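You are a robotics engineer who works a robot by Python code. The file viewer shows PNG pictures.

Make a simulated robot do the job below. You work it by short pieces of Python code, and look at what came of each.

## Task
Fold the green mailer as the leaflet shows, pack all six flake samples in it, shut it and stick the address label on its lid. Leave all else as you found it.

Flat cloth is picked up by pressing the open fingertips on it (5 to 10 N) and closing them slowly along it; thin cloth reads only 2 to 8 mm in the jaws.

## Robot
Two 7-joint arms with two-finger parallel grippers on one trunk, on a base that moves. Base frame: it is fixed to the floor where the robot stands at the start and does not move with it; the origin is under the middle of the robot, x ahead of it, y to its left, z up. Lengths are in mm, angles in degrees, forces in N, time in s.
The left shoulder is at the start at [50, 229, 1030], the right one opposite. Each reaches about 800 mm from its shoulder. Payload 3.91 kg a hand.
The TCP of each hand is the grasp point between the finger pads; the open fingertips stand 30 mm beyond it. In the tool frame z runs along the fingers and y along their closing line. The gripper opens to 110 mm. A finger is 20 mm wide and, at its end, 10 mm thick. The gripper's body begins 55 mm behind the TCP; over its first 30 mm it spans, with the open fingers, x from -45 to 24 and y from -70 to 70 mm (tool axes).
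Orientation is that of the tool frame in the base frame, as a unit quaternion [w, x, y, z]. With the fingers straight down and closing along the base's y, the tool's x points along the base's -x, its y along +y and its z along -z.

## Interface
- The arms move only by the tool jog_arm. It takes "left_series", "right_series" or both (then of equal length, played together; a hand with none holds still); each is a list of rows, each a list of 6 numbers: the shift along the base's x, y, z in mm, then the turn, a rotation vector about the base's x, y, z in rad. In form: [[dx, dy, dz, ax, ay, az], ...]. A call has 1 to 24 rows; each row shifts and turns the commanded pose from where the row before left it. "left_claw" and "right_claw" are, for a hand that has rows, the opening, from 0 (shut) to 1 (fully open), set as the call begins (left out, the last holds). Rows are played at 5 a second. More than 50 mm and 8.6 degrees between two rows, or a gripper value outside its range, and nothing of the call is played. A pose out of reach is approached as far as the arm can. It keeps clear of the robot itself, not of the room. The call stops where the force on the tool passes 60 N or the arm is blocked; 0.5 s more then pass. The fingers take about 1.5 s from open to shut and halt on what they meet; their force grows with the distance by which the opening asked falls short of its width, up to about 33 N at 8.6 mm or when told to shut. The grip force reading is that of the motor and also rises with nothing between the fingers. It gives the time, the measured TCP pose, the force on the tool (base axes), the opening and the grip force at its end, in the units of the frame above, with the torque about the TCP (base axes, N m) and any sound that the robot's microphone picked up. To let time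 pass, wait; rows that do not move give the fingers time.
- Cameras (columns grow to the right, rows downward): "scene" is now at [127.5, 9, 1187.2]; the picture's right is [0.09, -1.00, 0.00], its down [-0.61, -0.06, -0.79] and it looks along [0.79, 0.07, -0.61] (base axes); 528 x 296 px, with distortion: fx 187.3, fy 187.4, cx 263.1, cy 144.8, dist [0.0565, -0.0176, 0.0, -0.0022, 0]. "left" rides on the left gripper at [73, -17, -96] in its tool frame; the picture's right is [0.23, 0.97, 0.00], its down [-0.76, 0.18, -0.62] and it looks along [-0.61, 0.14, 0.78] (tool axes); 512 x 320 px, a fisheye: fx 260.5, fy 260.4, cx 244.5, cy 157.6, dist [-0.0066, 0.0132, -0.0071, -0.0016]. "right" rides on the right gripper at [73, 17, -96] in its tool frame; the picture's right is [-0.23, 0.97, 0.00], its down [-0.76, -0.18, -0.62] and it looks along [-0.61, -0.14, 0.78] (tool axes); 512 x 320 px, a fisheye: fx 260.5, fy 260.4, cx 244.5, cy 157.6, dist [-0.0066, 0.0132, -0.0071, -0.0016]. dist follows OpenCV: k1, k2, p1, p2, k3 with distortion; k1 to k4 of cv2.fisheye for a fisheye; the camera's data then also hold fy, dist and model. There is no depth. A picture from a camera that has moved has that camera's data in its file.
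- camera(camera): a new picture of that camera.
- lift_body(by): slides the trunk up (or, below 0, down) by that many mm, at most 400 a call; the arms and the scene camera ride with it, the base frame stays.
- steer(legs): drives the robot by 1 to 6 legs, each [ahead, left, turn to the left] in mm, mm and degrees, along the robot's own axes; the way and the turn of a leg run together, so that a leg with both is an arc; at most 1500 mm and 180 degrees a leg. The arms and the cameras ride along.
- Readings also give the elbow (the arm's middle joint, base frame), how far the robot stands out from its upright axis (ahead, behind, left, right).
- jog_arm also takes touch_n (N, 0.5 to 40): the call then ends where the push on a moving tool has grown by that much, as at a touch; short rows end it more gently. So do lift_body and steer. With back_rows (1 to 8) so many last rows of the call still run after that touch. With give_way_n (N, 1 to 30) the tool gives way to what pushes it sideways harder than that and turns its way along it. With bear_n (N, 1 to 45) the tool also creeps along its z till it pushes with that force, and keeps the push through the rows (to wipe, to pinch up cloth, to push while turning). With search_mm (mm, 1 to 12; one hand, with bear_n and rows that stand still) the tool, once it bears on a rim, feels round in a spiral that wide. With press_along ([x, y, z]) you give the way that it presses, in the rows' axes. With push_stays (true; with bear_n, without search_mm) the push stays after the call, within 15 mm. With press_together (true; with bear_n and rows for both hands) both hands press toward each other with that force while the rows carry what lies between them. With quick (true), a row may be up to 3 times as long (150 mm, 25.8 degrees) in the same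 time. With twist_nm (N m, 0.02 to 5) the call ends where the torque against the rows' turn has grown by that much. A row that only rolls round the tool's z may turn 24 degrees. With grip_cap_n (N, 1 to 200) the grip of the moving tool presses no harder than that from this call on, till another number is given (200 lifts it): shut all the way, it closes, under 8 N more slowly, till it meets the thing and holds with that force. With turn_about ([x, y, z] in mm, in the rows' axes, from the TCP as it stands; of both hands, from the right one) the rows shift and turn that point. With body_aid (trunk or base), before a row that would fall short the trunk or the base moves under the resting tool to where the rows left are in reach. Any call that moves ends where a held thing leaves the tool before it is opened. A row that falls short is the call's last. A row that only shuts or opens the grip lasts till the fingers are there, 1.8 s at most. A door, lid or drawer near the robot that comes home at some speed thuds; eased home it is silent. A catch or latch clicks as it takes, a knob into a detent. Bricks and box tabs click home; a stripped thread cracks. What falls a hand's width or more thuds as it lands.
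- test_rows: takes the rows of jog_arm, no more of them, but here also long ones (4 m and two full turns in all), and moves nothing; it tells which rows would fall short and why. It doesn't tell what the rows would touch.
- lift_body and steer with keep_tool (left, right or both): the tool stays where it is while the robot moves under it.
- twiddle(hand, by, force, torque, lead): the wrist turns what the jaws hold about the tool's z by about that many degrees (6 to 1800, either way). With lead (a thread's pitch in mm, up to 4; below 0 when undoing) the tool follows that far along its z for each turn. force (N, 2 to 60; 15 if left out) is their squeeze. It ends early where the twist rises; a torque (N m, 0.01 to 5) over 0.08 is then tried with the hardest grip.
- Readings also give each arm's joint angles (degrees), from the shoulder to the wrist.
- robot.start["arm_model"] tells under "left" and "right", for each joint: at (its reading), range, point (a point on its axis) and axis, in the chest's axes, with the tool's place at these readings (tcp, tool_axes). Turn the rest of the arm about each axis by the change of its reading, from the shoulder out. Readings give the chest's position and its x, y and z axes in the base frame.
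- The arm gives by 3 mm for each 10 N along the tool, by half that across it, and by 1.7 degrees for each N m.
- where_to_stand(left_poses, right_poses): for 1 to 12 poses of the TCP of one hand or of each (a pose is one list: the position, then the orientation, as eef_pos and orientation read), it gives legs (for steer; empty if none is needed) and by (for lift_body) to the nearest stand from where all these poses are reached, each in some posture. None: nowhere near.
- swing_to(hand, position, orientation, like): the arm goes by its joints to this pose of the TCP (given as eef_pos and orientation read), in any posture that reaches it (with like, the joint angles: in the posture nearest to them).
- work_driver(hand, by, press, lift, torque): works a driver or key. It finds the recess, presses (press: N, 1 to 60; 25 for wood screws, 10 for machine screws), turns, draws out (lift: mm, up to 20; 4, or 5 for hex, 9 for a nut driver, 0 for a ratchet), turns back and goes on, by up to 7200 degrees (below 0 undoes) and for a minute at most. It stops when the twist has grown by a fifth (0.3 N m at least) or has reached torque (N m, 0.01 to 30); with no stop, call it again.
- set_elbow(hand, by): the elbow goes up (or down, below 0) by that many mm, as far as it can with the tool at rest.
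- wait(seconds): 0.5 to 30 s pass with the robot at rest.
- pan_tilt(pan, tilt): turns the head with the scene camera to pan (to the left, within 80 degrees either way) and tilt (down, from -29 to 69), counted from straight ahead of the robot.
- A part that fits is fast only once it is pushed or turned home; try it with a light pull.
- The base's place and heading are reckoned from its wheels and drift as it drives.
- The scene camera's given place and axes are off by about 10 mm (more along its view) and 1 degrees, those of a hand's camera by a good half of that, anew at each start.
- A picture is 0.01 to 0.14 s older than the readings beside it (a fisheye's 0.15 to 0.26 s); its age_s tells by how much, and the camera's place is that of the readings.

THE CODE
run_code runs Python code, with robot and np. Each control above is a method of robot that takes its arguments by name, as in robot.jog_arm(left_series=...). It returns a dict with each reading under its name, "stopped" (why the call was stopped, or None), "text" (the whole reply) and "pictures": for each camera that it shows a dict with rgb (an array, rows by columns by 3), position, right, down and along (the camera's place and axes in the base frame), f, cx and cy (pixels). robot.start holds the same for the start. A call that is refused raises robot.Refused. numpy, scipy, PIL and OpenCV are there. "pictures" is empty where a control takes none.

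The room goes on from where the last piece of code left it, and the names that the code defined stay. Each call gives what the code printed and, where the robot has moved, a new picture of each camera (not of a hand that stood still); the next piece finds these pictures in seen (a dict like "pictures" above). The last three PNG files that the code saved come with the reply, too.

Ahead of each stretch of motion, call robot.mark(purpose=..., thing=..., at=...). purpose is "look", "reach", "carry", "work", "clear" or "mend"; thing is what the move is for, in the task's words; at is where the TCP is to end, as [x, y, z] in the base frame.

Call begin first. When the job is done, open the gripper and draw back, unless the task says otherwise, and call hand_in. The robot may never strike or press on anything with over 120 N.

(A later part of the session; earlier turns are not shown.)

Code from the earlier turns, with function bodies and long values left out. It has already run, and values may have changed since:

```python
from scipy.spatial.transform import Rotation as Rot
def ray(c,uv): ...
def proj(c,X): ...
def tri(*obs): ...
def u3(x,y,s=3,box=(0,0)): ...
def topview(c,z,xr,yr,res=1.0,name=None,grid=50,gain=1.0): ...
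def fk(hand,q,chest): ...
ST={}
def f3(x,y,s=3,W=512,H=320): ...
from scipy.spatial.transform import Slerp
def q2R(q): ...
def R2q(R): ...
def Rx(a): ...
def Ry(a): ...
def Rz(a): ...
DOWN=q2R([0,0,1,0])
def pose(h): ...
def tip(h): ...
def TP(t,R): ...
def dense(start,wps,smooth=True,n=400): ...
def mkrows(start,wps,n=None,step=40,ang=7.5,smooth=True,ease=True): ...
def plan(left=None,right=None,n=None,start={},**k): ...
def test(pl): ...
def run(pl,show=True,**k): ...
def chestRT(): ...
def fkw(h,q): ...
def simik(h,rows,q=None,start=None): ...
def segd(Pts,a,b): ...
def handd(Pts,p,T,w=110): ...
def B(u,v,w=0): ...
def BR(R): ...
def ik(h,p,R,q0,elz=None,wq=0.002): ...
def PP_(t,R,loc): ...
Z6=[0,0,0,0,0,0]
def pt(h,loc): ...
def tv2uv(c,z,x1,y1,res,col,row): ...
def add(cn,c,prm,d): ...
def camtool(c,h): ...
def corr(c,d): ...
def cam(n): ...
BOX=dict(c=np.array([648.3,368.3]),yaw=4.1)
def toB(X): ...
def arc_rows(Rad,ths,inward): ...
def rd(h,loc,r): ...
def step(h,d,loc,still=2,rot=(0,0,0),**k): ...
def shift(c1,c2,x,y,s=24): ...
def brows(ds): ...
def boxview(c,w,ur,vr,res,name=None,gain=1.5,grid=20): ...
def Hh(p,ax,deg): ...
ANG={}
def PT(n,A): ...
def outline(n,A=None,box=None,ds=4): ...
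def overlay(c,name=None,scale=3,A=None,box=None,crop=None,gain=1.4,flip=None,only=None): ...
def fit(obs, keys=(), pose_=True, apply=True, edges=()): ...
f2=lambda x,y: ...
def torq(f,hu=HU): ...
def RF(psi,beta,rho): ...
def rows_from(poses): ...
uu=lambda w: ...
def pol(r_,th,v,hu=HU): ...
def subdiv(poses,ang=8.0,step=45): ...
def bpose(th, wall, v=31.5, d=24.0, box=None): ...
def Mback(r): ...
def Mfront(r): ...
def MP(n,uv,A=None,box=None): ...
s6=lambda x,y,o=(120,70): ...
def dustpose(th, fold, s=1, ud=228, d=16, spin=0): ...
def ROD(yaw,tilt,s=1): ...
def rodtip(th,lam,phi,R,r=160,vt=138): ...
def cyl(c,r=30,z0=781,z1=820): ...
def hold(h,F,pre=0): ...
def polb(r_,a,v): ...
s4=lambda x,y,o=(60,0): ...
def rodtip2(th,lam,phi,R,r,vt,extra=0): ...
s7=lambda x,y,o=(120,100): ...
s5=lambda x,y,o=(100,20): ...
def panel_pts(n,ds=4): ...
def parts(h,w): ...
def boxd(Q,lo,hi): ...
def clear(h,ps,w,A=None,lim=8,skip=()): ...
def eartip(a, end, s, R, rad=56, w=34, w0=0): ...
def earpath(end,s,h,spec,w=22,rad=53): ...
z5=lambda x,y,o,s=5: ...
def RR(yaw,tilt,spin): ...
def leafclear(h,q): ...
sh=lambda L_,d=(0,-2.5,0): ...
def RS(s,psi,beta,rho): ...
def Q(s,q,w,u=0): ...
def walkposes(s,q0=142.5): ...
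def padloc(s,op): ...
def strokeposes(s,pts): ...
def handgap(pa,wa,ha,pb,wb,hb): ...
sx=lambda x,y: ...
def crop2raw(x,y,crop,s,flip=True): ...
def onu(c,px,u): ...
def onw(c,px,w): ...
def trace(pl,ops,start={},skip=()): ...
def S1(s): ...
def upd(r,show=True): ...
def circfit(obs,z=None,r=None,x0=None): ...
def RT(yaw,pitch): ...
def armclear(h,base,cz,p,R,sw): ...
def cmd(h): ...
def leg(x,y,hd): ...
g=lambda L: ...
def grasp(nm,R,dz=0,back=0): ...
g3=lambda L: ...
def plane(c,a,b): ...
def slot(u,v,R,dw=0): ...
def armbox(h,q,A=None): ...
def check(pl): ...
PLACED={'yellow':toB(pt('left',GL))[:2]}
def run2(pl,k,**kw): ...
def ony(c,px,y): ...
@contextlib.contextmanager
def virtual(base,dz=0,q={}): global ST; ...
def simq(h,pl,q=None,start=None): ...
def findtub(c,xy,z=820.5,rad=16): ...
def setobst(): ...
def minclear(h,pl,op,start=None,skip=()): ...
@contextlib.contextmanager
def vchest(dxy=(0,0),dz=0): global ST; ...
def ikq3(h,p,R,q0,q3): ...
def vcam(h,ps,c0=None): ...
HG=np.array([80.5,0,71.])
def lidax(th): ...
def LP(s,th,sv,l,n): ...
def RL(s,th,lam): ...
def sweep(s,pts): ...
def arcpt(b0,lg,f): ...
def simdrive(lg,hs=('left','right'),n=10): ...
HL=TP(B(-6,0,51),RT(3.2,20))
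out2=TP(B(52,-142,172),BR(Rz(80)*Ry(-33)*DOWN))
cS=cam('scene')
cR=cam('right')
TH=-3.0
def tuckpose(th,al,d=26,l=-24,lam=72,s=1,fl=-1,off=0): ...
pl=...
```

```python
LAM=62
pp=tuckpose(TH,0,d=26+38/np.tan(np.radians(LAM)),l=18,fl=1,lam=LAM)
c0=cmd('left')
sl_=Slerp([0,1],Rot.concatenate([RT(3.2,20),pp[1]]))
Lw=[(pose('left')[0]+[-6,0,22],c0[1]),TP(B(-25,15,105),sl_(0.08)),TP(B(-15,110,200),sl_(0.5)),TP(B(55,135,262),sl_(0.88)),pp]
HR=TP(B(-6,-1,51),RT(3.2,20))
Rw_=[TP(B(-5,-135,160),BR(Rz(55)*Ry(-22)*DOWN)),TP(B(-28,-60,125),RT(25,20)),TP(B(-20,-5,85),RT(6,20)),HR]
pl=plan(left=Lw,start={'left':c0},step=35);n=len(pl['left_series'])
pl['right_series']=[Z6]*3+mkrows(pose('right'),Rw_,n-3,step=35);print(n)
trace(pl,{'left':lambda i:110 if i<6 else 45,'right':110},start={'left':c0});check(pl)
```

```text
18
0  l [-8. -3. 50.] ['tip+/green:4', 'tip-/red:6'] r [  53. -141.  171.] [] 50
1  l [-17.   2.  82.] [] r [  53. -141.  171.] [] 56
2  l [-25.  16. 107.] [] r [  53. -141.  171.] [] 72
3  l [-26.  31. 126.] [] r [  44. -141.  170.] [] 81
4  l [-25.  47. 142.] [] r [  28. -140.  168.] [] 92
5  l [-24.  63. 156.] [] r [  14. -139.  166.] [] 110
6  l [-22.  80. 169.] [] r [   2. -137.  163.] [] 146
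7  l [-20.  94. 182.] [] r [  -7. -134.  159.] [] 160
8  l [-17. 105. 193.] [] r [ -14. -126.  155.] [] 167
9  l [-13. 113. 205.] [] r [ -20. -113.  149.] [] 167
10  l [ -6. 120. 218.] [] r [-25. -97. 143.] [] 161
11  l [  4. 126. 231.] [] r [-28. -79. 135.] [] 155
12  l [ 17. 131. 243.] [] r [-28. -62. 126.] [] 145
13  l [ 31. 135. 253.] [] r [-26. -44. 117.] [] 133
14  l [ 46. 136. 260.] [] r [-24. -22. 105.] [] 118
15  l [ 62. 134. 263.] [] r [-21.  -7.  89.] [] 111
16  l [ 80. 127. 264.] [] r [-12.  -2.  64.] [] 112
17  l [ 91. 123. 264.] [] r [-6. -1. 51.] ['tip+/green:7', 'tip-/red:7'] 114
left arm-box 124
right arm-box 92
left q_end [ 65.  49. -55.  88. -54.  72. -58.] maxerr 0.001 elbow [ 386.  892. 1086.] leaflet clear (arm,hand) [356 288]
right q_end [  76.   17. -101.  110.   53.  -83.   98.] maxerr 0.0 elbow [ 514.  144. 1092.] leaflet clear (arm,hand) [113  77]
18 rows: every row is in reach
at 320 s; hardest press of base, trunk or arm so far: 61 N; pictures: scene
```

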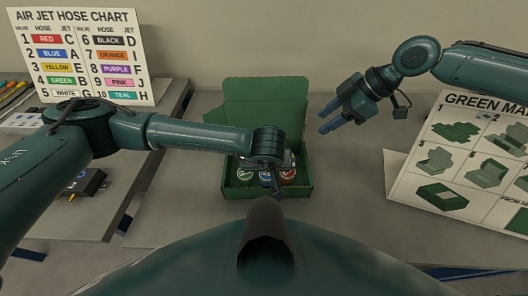

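```python
print(minclear('right',pl,110),minclear('left',pl,60,start=c0))
robot.mark(purpose='reach',thing='tuck flap',at=[float(x) for x in pp[0]])
r=run2(pl,3,left_claw=0.4,right_claw=1.0)
cRh=cam('right');cLt=cam('left');cS=cam('scene')
tp_post={k:toB(np.r_[findtub(cRh,B(*PLACED[k])[:2],823.5,10)[0],0])[:2].round(1) for k in PLACED};print(tp_post,toB(tip('right')))
overlay(cS,'s.png',5,crop=(180,30,400,220));overlay(cRh,'r.png',2);overlay(cLt,'l.png',3);
```

```text
{'dustR': 28, 'white': 15, 'green': 7, 'red': 7, 'yellow': 17} {'white': 17, 'brown': 24, 'green': 1, 'blue': 4, 'yellow': 18, 'red': -3, 'tuck': 17}
t 326.4 stopped None
  left [654.4, 602.3, 1061.5] [0.376, 0.631, -0.576, 0.36] F [-0.3, 0.8, 0.1] w 43.8 g 0.1 q [63.6, 48.9, -54.5, 87.7, -53.5, 71.4, -59.2] el [386.7, 892.2, 1086.0]
  right [557.8, 443.9, 862.8] [0.173, -0.028, 0.984, 0.003] F [-0.5, -0.9, -0.3] w 110.0 g 0.0 q [74.9, 17.5, -99.3, 109.8, 51.6, -84.3, 96.8] el [512.7, 143.2, 1088.3]
  base [160.5, 425.8, 2.9] chest [158.1, 429.5, 1168.9]
  >> left joints allow a turn about the tool's z of: [120.0, -270.0]
  >> right joints allow a turn about the tool's z of: [130.0, -290.0]
  >> hardest press of base, trunk or arm so far: 61 N
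  >> stops so far: 2
{'yellow': array([ 37.5, -61.9]), 'white': array([34.9, 61.8]), 'brown': array([39.9, -0.9]), 'green': array([-17.8,  63.4]), 'red': array([-14.7, -58.4]), 'blue': array([-20.9,   0.8])} [-4.84778461  0.24673934 53.89811768]
at 326 s; hardest press of base, trunk or arm so far: 61 N; pictures: scene, right, left, s.png, r.png, l.png
```

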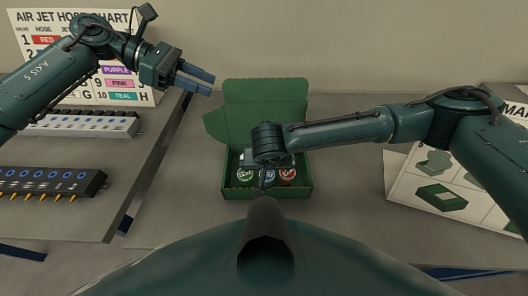

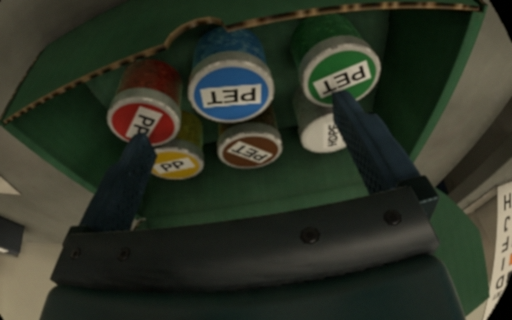

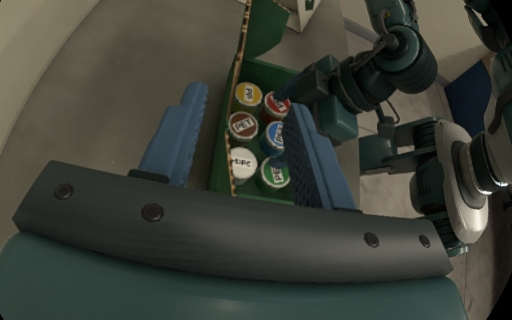

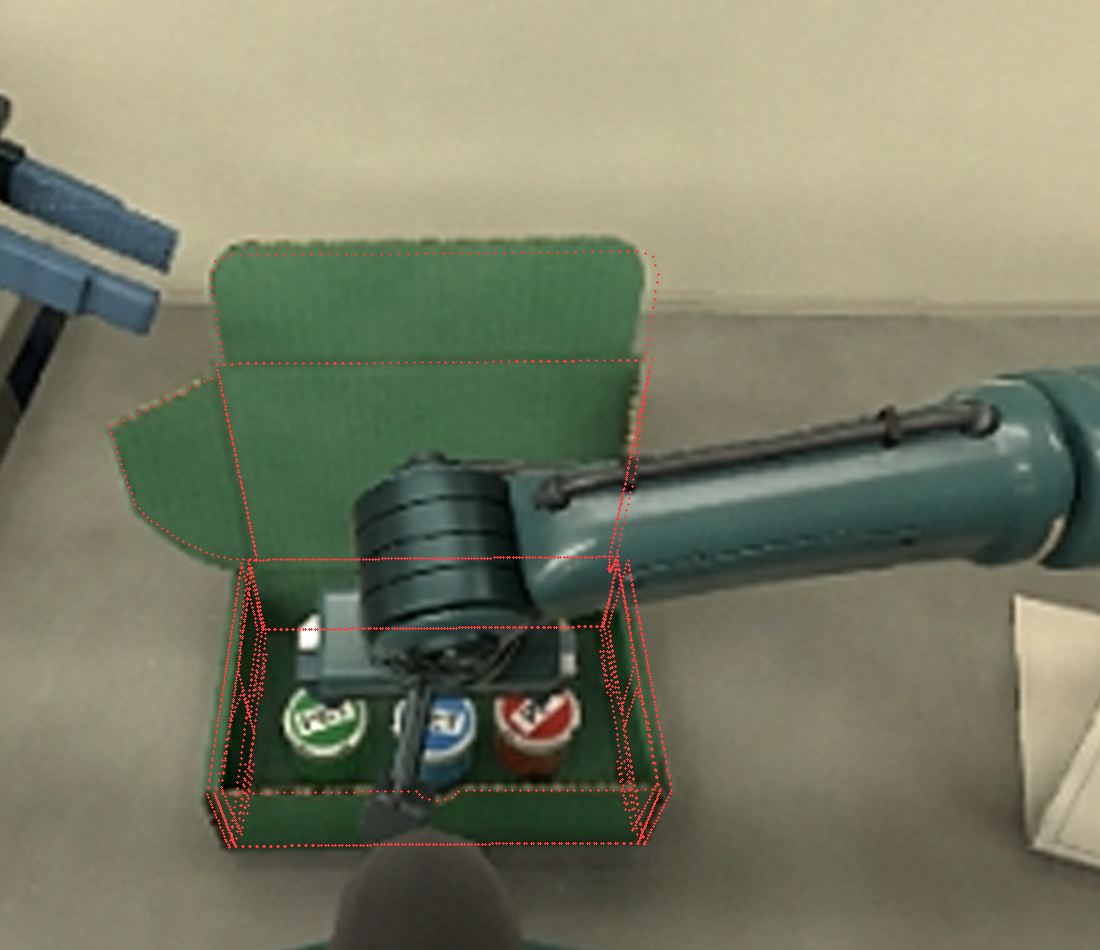

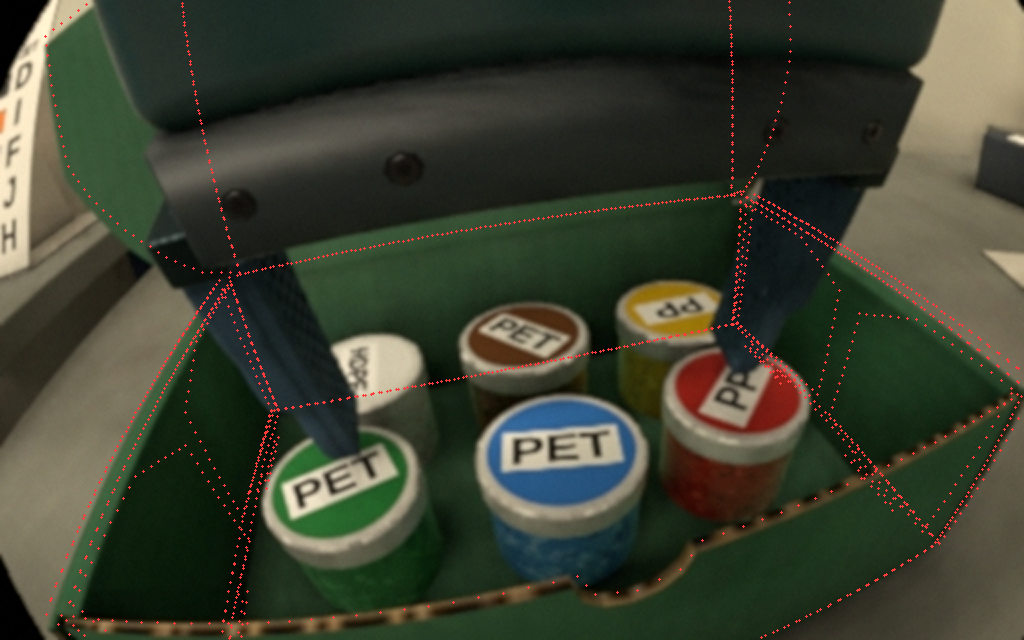

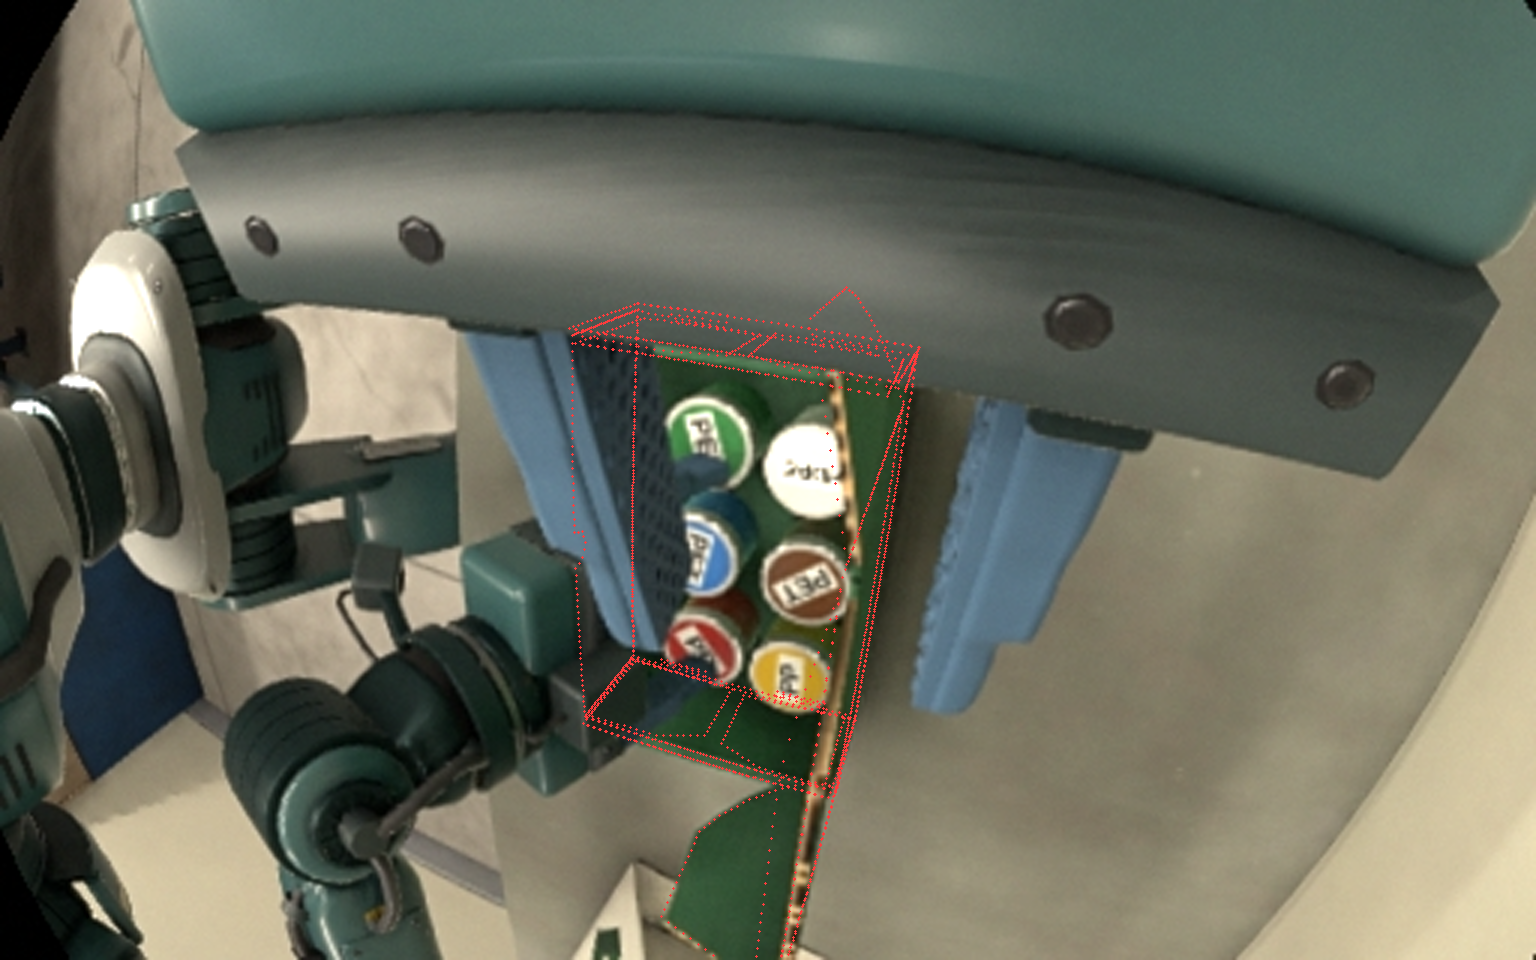

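```python
TH=-4.5;ANG['lid']=TH+3.5
g0=tuckpose(TH,0,d=25,l=-19,fl=1,lam=LAM)
pl=plan(left=[g0],right=[(pose('right')[0]+[-1.5,0,-4],pose('right')[1])],step=18)
r=run(pl,show=False)
robot.mark(purpose='work',thing='mailer (hold it down)',at=[float(x) for x in pose('right')[0]-[0,0,5]])
hold('right',22)
robot.mark(purpose='reach',thing='tuck flap',at=[float(x) for x in g0[0]])
r=upd(robot.jog_arm(left_series=[Z6],left_claw=0,grip_cap_n=24))
cLt2=cam('left');cS=cam('scene')
overlay(cS,'s.png',5,crop=(180,30,400,220));overlay(cLt2,'l.png',3);print(toB(tip('left')),toB(g0[0]+g0[1].apply([0,0,30])))
```

```text
>> stopped: stopped in row 3 (right hand): the force on the tool changed by as much as was asked; the commanded pose now lies on the row's line, as far along as the tool got
right pt [-6.91 -2.64 45.8 ] F(box) [-1.2  0.1  0.5] stop
right pt [-7.13 -2.47 45.4 ] F(box) [-1.4 -3.  13.9] 
[-2.1, -4.7, 21.2] [-0.08, 0.04, -0.01]
t 331.2 stopped None
  left [659.6, 561.1, 1037.5] [0.376, 0.636, -0.574, 0.353] F [-0.4, 2.1, -0.4] w 2.2 g 29.2 q [63.7, 44.2, -57.2, 88.0, -57.2, 67.1, -56.1] el [399.2, 876.0, 1063.9]
  right [555.4, 441.0, 854.2] [0.178, -0.027, 0.984, 0.004] F [-2.0, -4.9, 21.4] w 110.0 g 0.0 q [74.3, 17.8, -99.0, 110.3, 50.7, -84.7, 97.0] el [516.9, 142.4, 1076.7]
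  base [160.5, 425.9, 2.9] chest [156.4, 429.0, 1162.0]
  >> left_mean force: [-0.13, 0.19, -0.12]
  >> right_mean force: [-2.57, -4.88, 21.94]
  >> right_still pressing with: 22
  >> left joints allow a turn about the tool's z of: [120.0, -280.0]
  >> hardest press of base, trunk or arm so far: 61 N
  >> stops so far: 2
[ 92.16436225  85.16993841 242.75978627] [ 93.97142674  86.         242.1707062 ]
at 331 s; hardest press of base, trunk or arm so far: 61 N; pictures: scene, right, left, s.png, l.png
```

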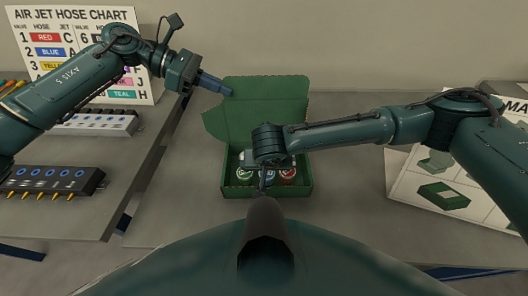

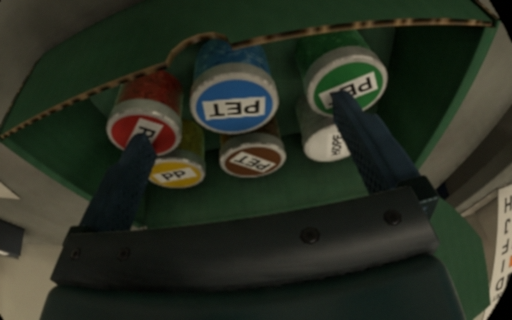

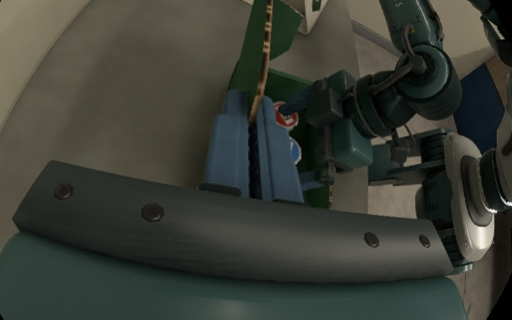

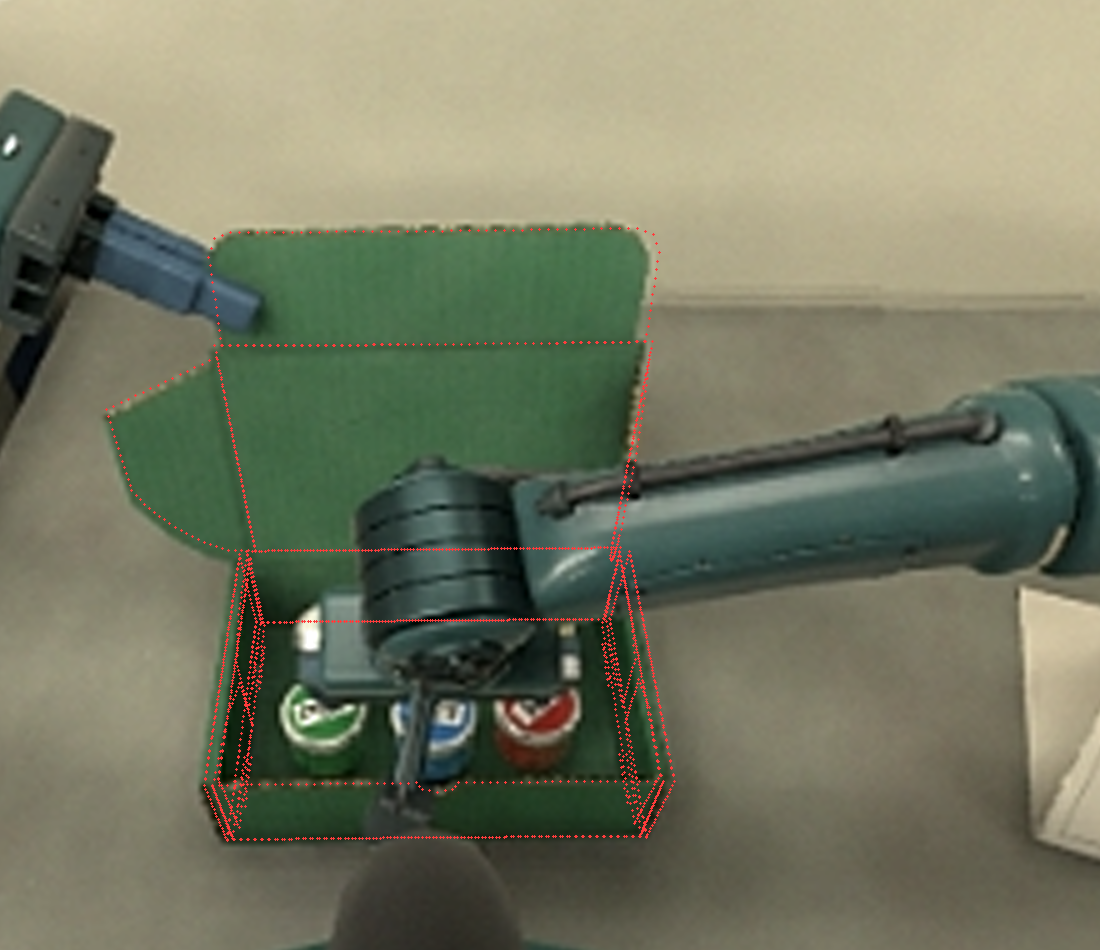

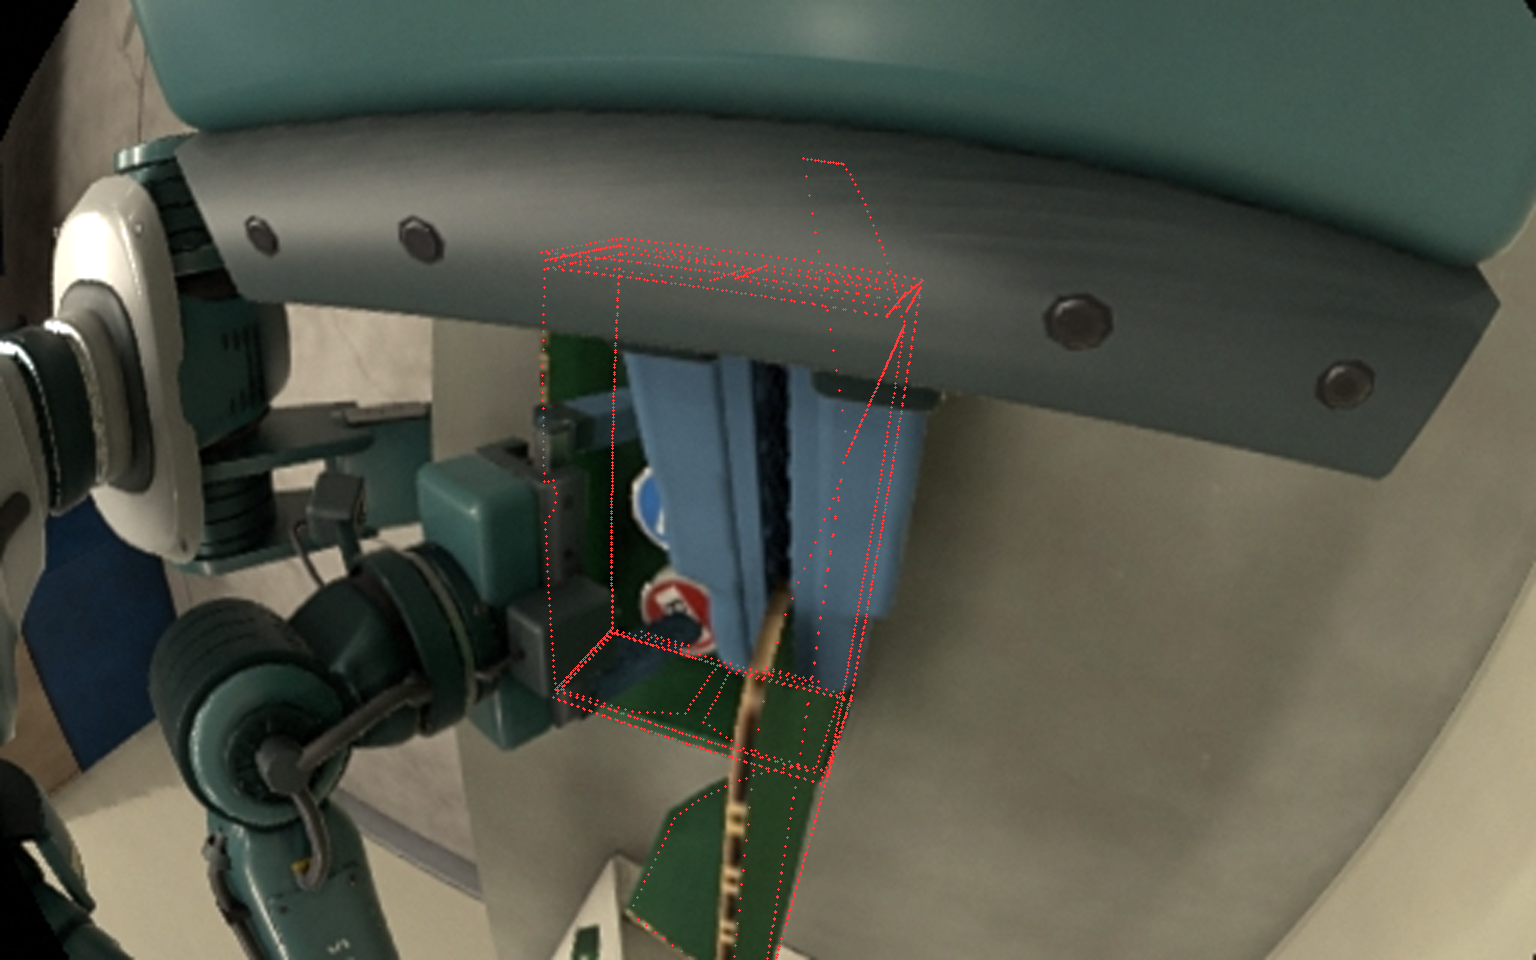

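```python
tk=lambda a:tuckpose(TH+(-14-TH)*a/104,a,fl=1,lam=LAM,l=-19,d=25)
ps=[tk(a) for a in np.linspace(0,104,15)]
pl={'left_series':rows_from(ps)};check(pl)
robot.mark(purpose='work',thing='tuck flap',at=[float(x) for x in ps[-1][0]])
r=upd(robot.jog_arm(**pl,touch_n=12))
cL=cam('left');cS=cam('scene');A=dict(ANG);A.update(tuck=104,lid=-10.5)
overlay(cS,'s.png',5,A=A,crop=(180,30,400,220));overlay(cL,'l.png',3,A=A);print(ST['left_torque'],toB(tip('left')),toB(ps[-1][0]+ps[-1][1].apply([0,0,30])),(pose('left')[1]*ps[-1][1].inv()).as_rotvec()*57.3)
```

```text
left arm-box 81
left q_end [  20.   42.  -30.  108.  -64.   29. -156.] maxerr 0.0 elbow [283. 866. 947.] leaflet clear (arm,hand) [607 453]
14 rows: every row is in reach
t 334.6 stopped None
  left [641.9, 560.1, 996.3] [-0.19, 0.186, -0.681, 0.683] F [-0.9, 0.1, 2.8] w 2.4 g 20.7 q [20.3, 41.7, -29.0, 107.6, -64.3, 30.4, -155.8] el [285.2, 861.8, 942.9]
  right [555.5, 441.1, 854.2] [0.178, -0.027, 0.984, 0.004] F [-2.4, -4.7, 21.6] w 110.0 g 0.1 q [74.3, 17.7, -99.1, 110.3, 50.6, -84.7, 97.0] el [516.9, 142.4, 1076.7]
  base [160.5, 425.8, 2.9] chest [156.1, 428.8, 1162.1]
  >> right_still pressing with: 22
  >> left joints allow a turn about the tool's z of: [20.0, -360.0]
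  >> hardest press of base, trunk or arm so far: 61 N
  >> stops so far: 2
[0.01, 0.1, -0.06] [ 89.30457294  85.07402549 215.72684001] [ 90.98994208  86.         213.34238304] [-0.06886261 -0.35562109 -0.3890572 ]
at 335 s; hardest press of base, trunk or arm so far: 61 N; pictures: scene, left, s.png, l.png
```

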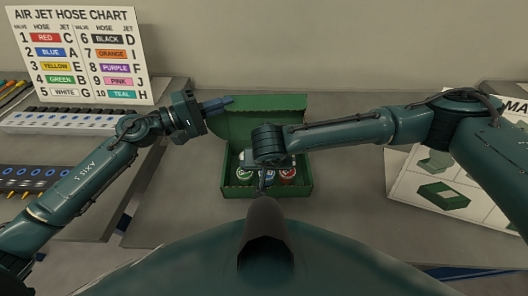

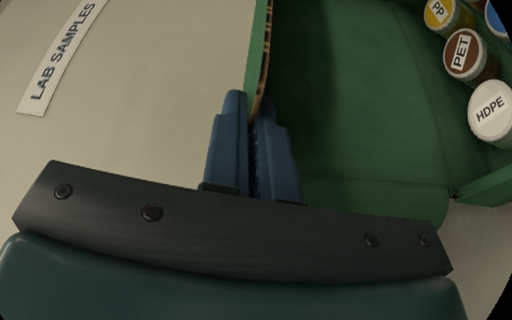

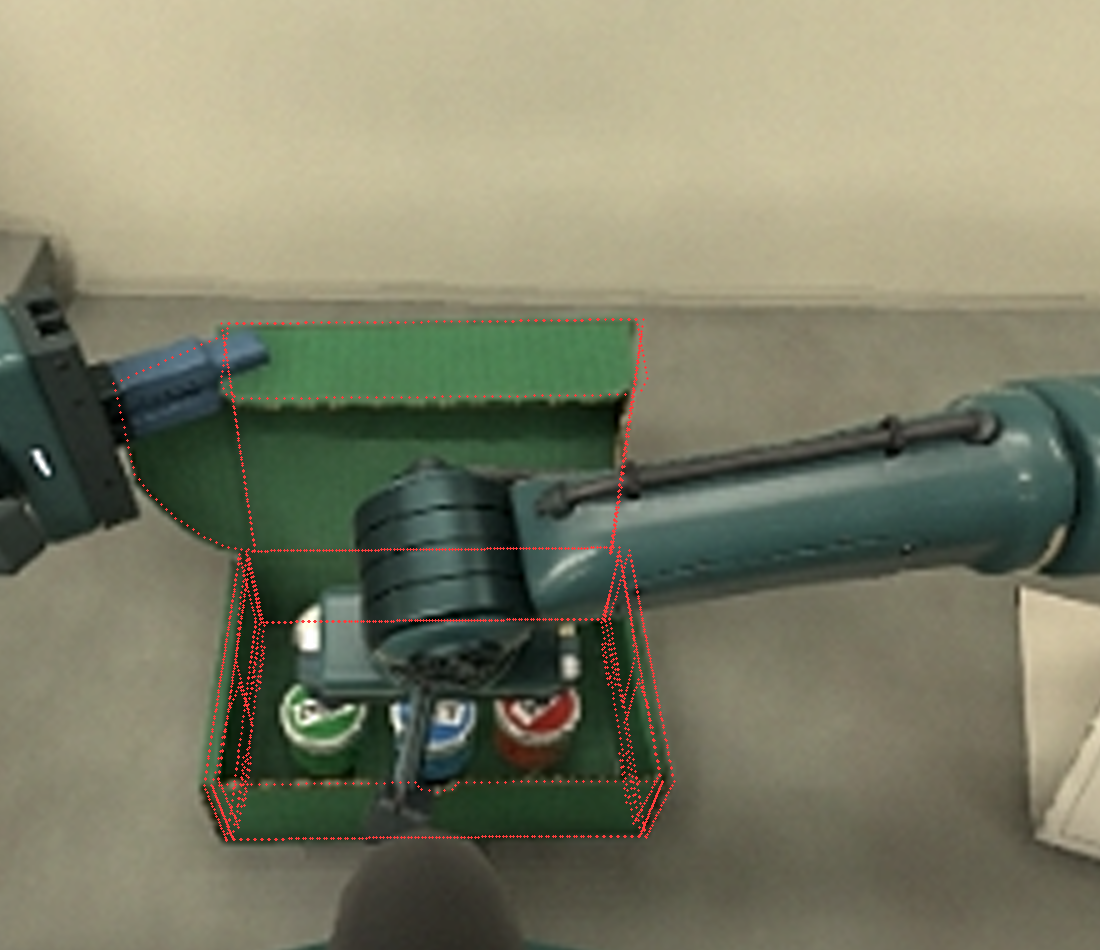

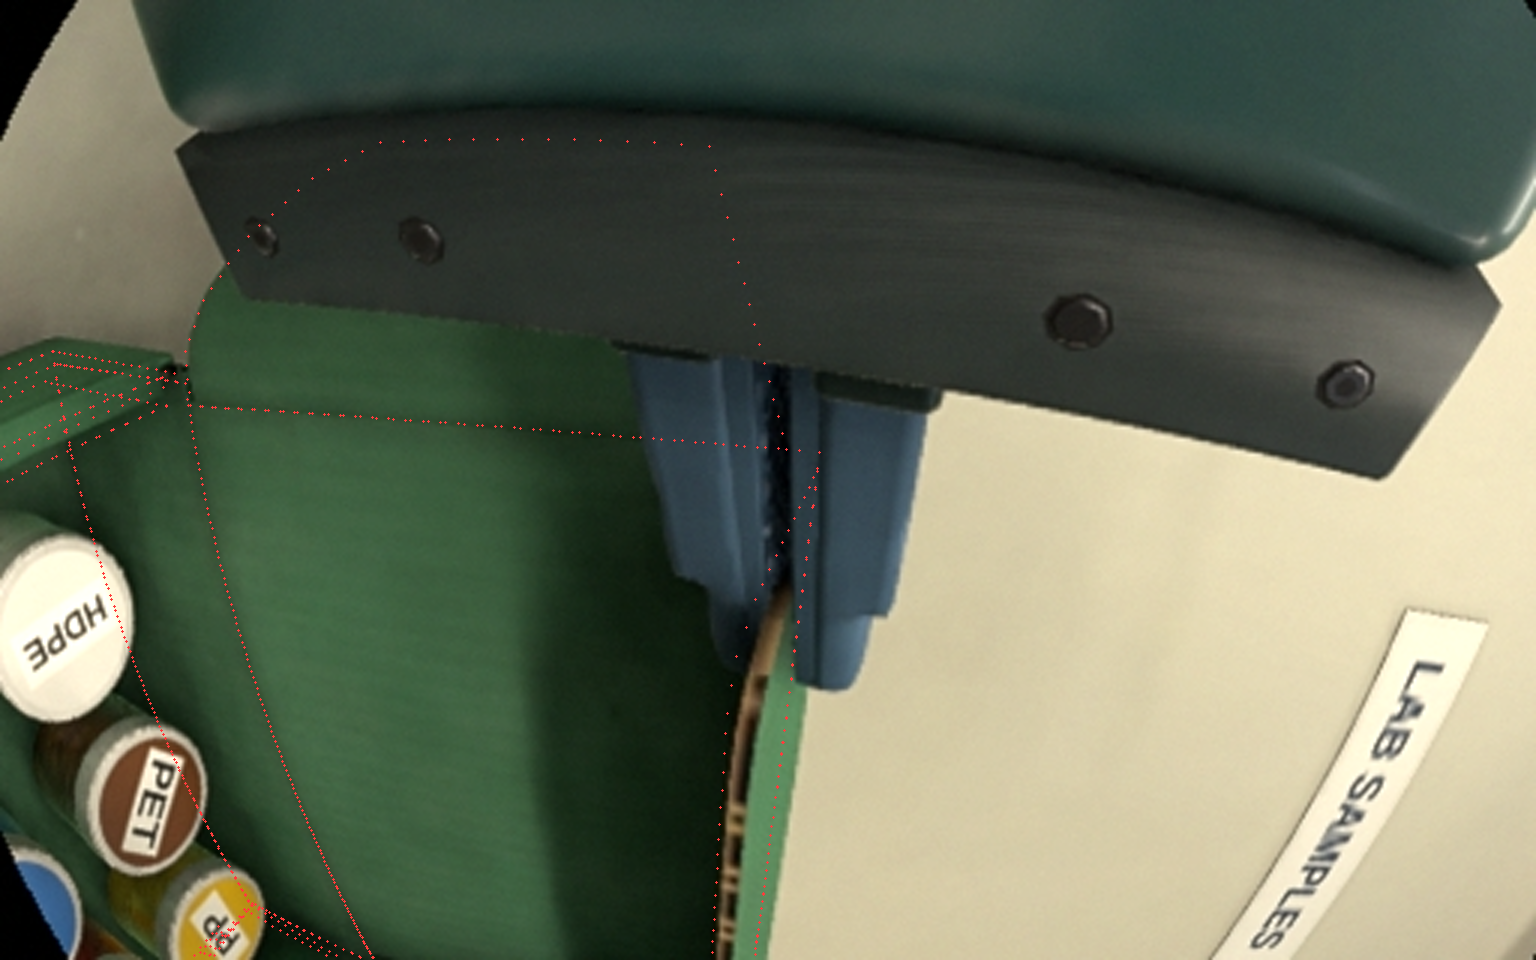

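```python
ANG.update(tuck=74,lid=-6)
p0=pose('left')
PREL=[(-9,90,92,0,34,44),(-9,76,62,-1,32,44),(-9,72,50,0,32,44)]
preL=sweep(1,PREL)
sl_=Slerp([0,1],Rot.concatenate([p0[1],preL[0][1]]))
print((p0[1]*preL[0][1].inv()).magnitude()*57.3,[toB(p[0]+p[1].apply([0,0,30])).round() for p in preL])
w1=TP(tip('left')+Rz(BOX['yaw']).apply([-14,42,10]),sl_(0.13))
w2=TP(B(72,178,222),sl_(0.45))
w3=TP(B(100,202,185),sl_(0.8))
pl=plan(left=[w1,w2,w3]+preL,step=30)
trace(pl,{'left':44});check(pl)
for a_,l_ in ((65,0),(85,-10),(104,-10.5)):
    sv=dict(ANG);ANG.update(tuck=a_,lid=l_);print(minclear('left',pl,44));ANG.update(sv)
```

```text
102.3179309486141 [array([126., 202., 155.]), array([125., 173., 141.]), array([123., 161., 137.])]
0  l [ 84.  98. 219.] ['tip+/lid:7', 'tip-/tuck:7'] 93
1  l [ 76. 121. 225.] [] 103
2  l [ 75. 136. 226.] [] 108
3  l [ 74. 150. 226.] [] 115
4  l [ 74. 161. 225.] [] 121
5  l [ 73. 170. 224.] [] 127
6  l [ 72. 178. 222.] [] 132
7  l [ 73. 185. 218.] [] 137
8  l [ 78. 191. 211.] [] 143
9  l [ 85. 197. 203.] [] 149
10  l [ 93. 200. 194.] [] 154
11  l [100. 202. 185.] [] 158
12  l [111. 202. 176.] [] 162
13  l [122. 202. 165.] [] 167
14  l [126. 200. 152.] [] 166
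15  l [125. 174. 141.] [] 145
16  l [123. 161. 137.] [] 134
left arm-box 97
left q_end [ 69.  36. -64.  70. -79.  87. -58.] maxerr 0.001 elbow [ 432.  842. 1077.] leaflet clear (arm,hand) [621 466]
17 rows: every row is in reach
{'lid': -6, 'tuck': 8, 'dustL': -1}
{'lid': 11, 'tuck': 9, 'dustL': 3}
{'lid': 12, 'tuck': 11, 'dustL': 2}
at 335 s; hardest press of base, trunk or arm so far: 61 N; pictures: scene
```

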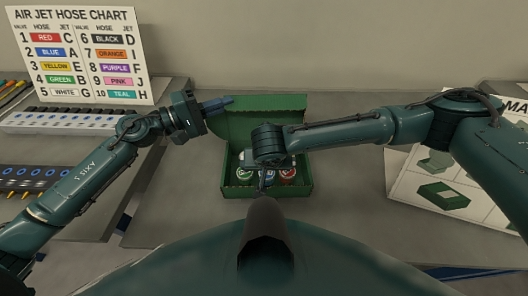

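```python
robot.mark(purpose='reach',thing='left dust flap',at=[float(x) for x in preL[-1][0]])
r=run({'left_series':[Z6]+pl['left_series']},left_claw=0.4,grip_cap_n=200)
cL=cam('left');cS=cam('scene');cR=cam('right')
overlay(cS,'s.png',5,crop=(180,30,400,220));overlay(cL,'l.png',3);
```

```text
t 340.0 stopped None
  left [691.6, 627.2, 940.7] [0.242, 0.713, -0.642, 0.147] F [-0.4, 0.0, 0.7] w 43.9 g 0.2 q [68.2, 35.6, -62.2, 69.3, -79.9, 88.0, -57.4] el [436.7, 839.6, 1073.1]
  right [555.5, 441.2, 854.2] [0.178, -0.027, 0.984, 0.004] F [-2.0, -4.0, 21.0] w 109.8 g 0.0 q [74.4, 17.7, -99.0, 110.4, 50.8, -84.8, 97.0] el [512.4, 142.9, 1074.8]
  base [160.5, 425.8, 2.9] chest [156.6, 429.2, 1159.5]
  >> right_still pressing with: 22
  >> left joints allow a turn about the tool's z of: [110.0, -230.0]
  >> hardest press of base, trunk or arm so far: 61 N
  >> stops so far: 2
at 340 s; hardest press of base, trunk or arm so far: 61 N; pictures: scene, left, s.png, l.png
```

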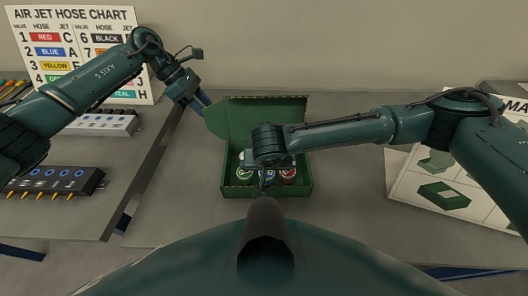

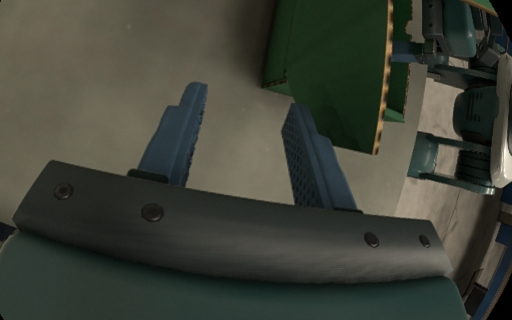

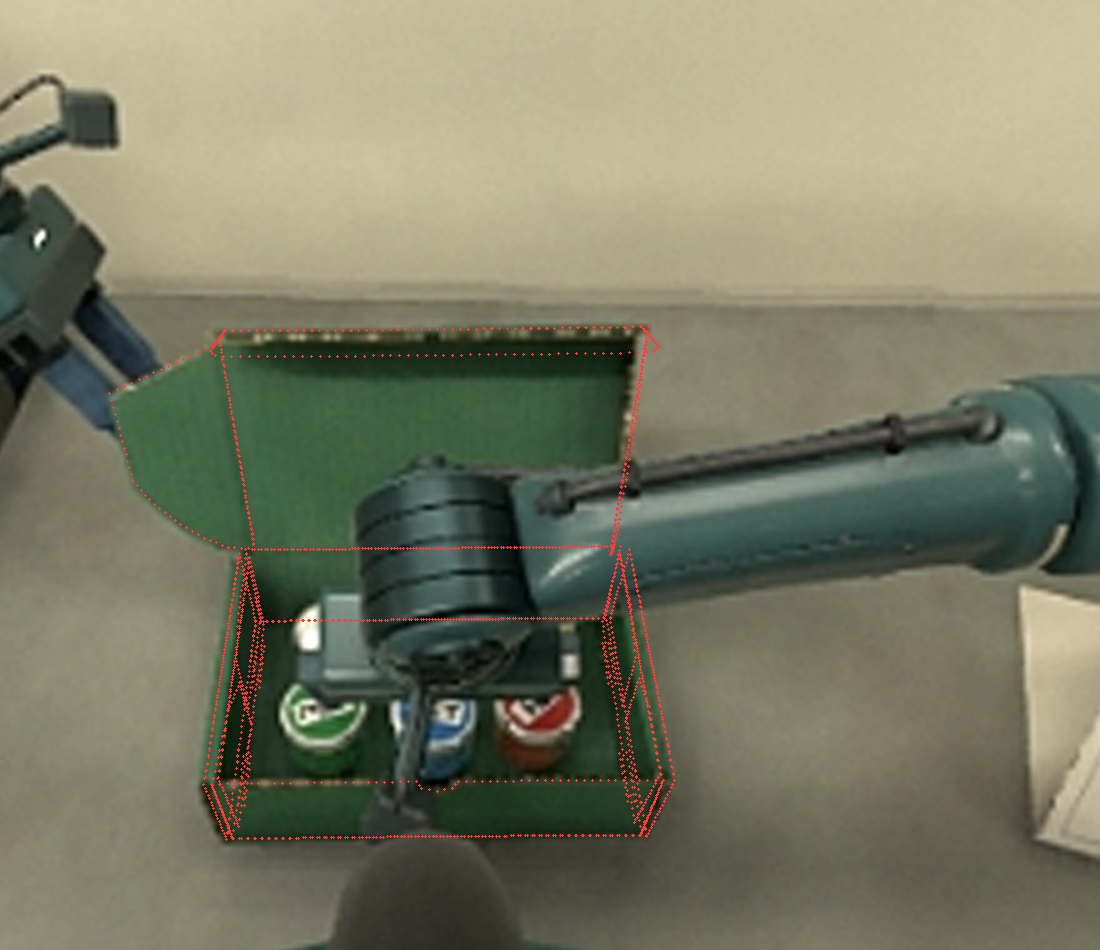

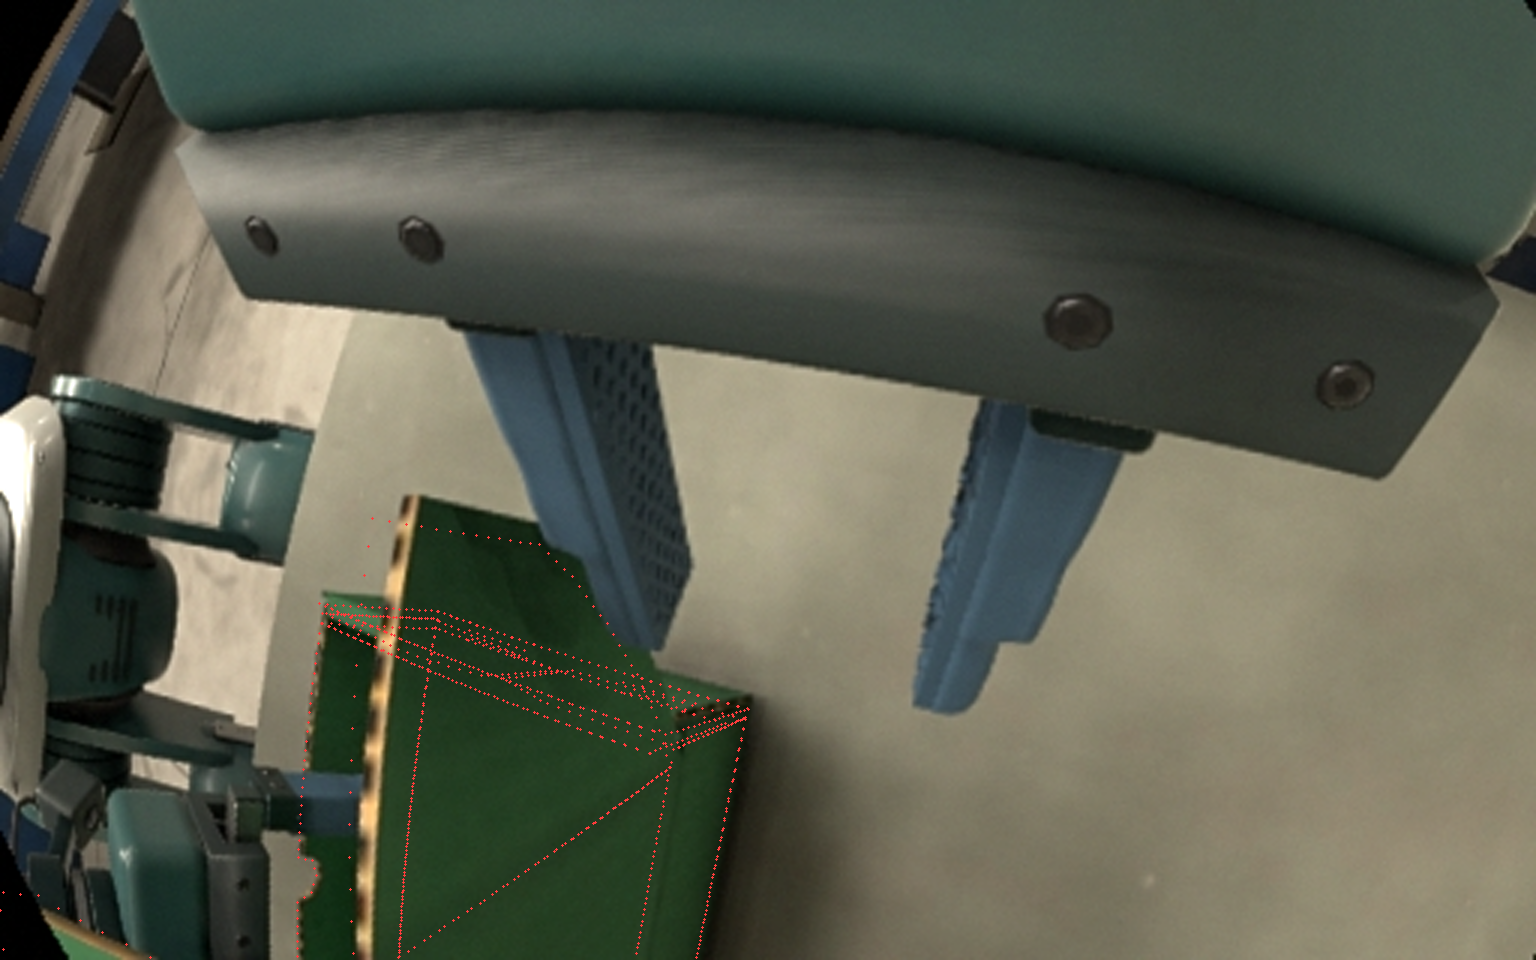

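```python
ANG.update(tuck=66,lid=-7)
SW1L=[(-6,72,51,14,33,44),(2,72,48,22,35,44),(5,72,40,33,38,44),(4,72,28,43,42,44)]
SW2L=[(2,72,15,46,45,44),(1,72,3,46,48,44),(-0.5,72,-9,47,51,44),(-2,72,-21,48,53,44),(-3,72,-32,49,55,44)]
swL=sweep(1,SW1L+SW2L)
for p,t in zip(swL,SW1L+SW2L):
    for dt in (-3,3,9):
        A=dict(ANG);A.update(lid=t[0]+3.5+dt);print(t[2],dt,clear('left',p,44,A,lim=14,skip=('dustL',)),end=' | ')
    print(handgap(p,44,'left',pose('right'),110,'right'))
pl={'left_series':rows_from(subdiv([pose('left')]+swL))};check(pl)
for th in (8,14,20):
    A=dict(ANG);A.update(lid=th+3.5);print(th,clear('right',pose('right'),110,A,lim=30,skip=('base',)),armbox('right',np.array(ST['right_joint angles']),A))
```

```text
51 -3 [] | 51 3 [] | 51 9 [] | (122, ('tip+', 'body'))
48 -3 [] | 48 3 [] | 48 9 [] | (107, ('tip+', 'body'))
40 -3 [] | 40 3 [] | 40 9 [] | (92, ('tip+', 'body'))
28 -3 [] | 28 3 [] | 28 9 [] | (78, ('tip+', 'body'))
15 -3 ['tip-/lid:7'] | 15 3 ['tip-/lid:13'] | 15 9 [] | (68, ('tip+', 'body'))
3 -3 ['tip-/lid:2', 'fin-/lid:14'] | 3 3 ['tip-/lid:10'] | 3 9 [] | (61, ('tip+', 'body'))
-9 -3 ['tip-/lid:0', 'fin-/lid:3'] | -9 3 ['tip-/lid:9', 'fin-/lid:11'] | -9 9 [] | (56, ('tip+', 'body'))
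-21 -3 ['tip-/lid:-1', 'fin-/lid:-1'] | -21 3 ['tip-/lid:8', 'fin-/lid:9'] | -21 9 [] | (52, ('tip+', 'body'))
-32 -3 ['tip-/lid:-2', 'fin-/lid:-2'] | -32 3 ['tip-/lid:7', 'fin-/lid:7'] | -32 9 ['tip-/lid:13'] | (49, ('tip+', 'body'))
left arm-box 77
left q_end [ 52.  43. -55.  92. -71.  65. -57.] maxerr 0.001 elbow [ 380.  868. 1021.] leaflet clear (arm,hand) [600 436]
10 rows: every row is in reach
8 ['tip+/white:12', 'tip+/green:2', 'tip-/yellow:15', 'tip-/red:5', 'fin+/green:22', 'fin-/red:23', 'wrist/tuck:26'] 47
14 ['tip+/white:12', 'tip+/green:2', 'tip-/yellow:15', 'tip-/red:5', 'fin+/green:22', 'fin-/red:23', 'body/dustR:28', 'bump/tuck:16', 'wrist/tuck:7'] 34
20 ['tip+/white:12', 'tip+/green:2', 'tip-/yellow:15', 'tip-/red:5', 'fin+/green:22', 'fin-/red:23', 'body/tuck:17', 'body/dustR:24', 'bump/tuck:4', 'wrist/tuck:-11'] 25
at 340 s; hardest press of base, trunk or arm so far: 61 N; pictures: scene
```

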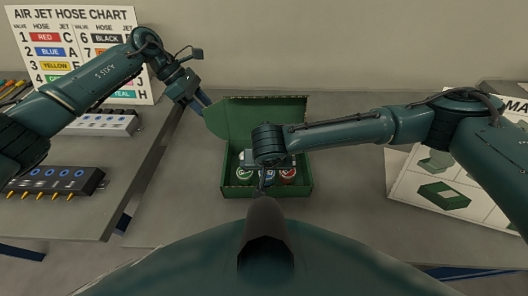

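```python
robot.mark(purpose='work',thing='left dust flap',at=[float(x) for x in swL[-1][0]])
rows=rows_from(subdiv([pose('left')]+swL[:4]))
r=upd(robot.jog_arm(left_series=rows,touch_n=12))
cL=cam('left');cS=cam('scene');A=dict(ANG);A.update(lid=12,dustL=55)
overlay(cS,'s.png',5,A=A,crop=(180,30,400,220));overlay(cL,'l.png',3,A=A);
```

```text
t 343.3 stopped None
  left [627.1, 608.1, 943.6] [0.223, 0.669, -0.651, 0.281] F [1.5, 3.2, -0.5] w 43.9 g 0.1 q [55.2, 50.9, -56.4, 98.5, -79.2, 68.9, -55.2] el [362.2, 897.8, 1051.9]
  right [555.5, 441.2, 854.2] [0.178, -0.027, 0.984, 0.004] F [-3.1, -4.7, 21.3] w 109.8 g 0.1 q [74.4, 17.8, -99.0, 110.4, 50.8, -84.8, 97.0] el [512.4, 142.9, 1074.8]
  base [160.5, 425.8, 2.9] chest [156.6, 429.4, 1159.4]
  >> right_still pressing with: 22
  >> left joints allow a turn about the tool's z of: [110.0, -230.0]
  >> hardest press of base, trunk or arm so far: 61 N
  >> stops so far: 2
at 343 s; hardest press of base, trunk or arm so far: 61 N; pictures: scene, left, s.png, l.png
```

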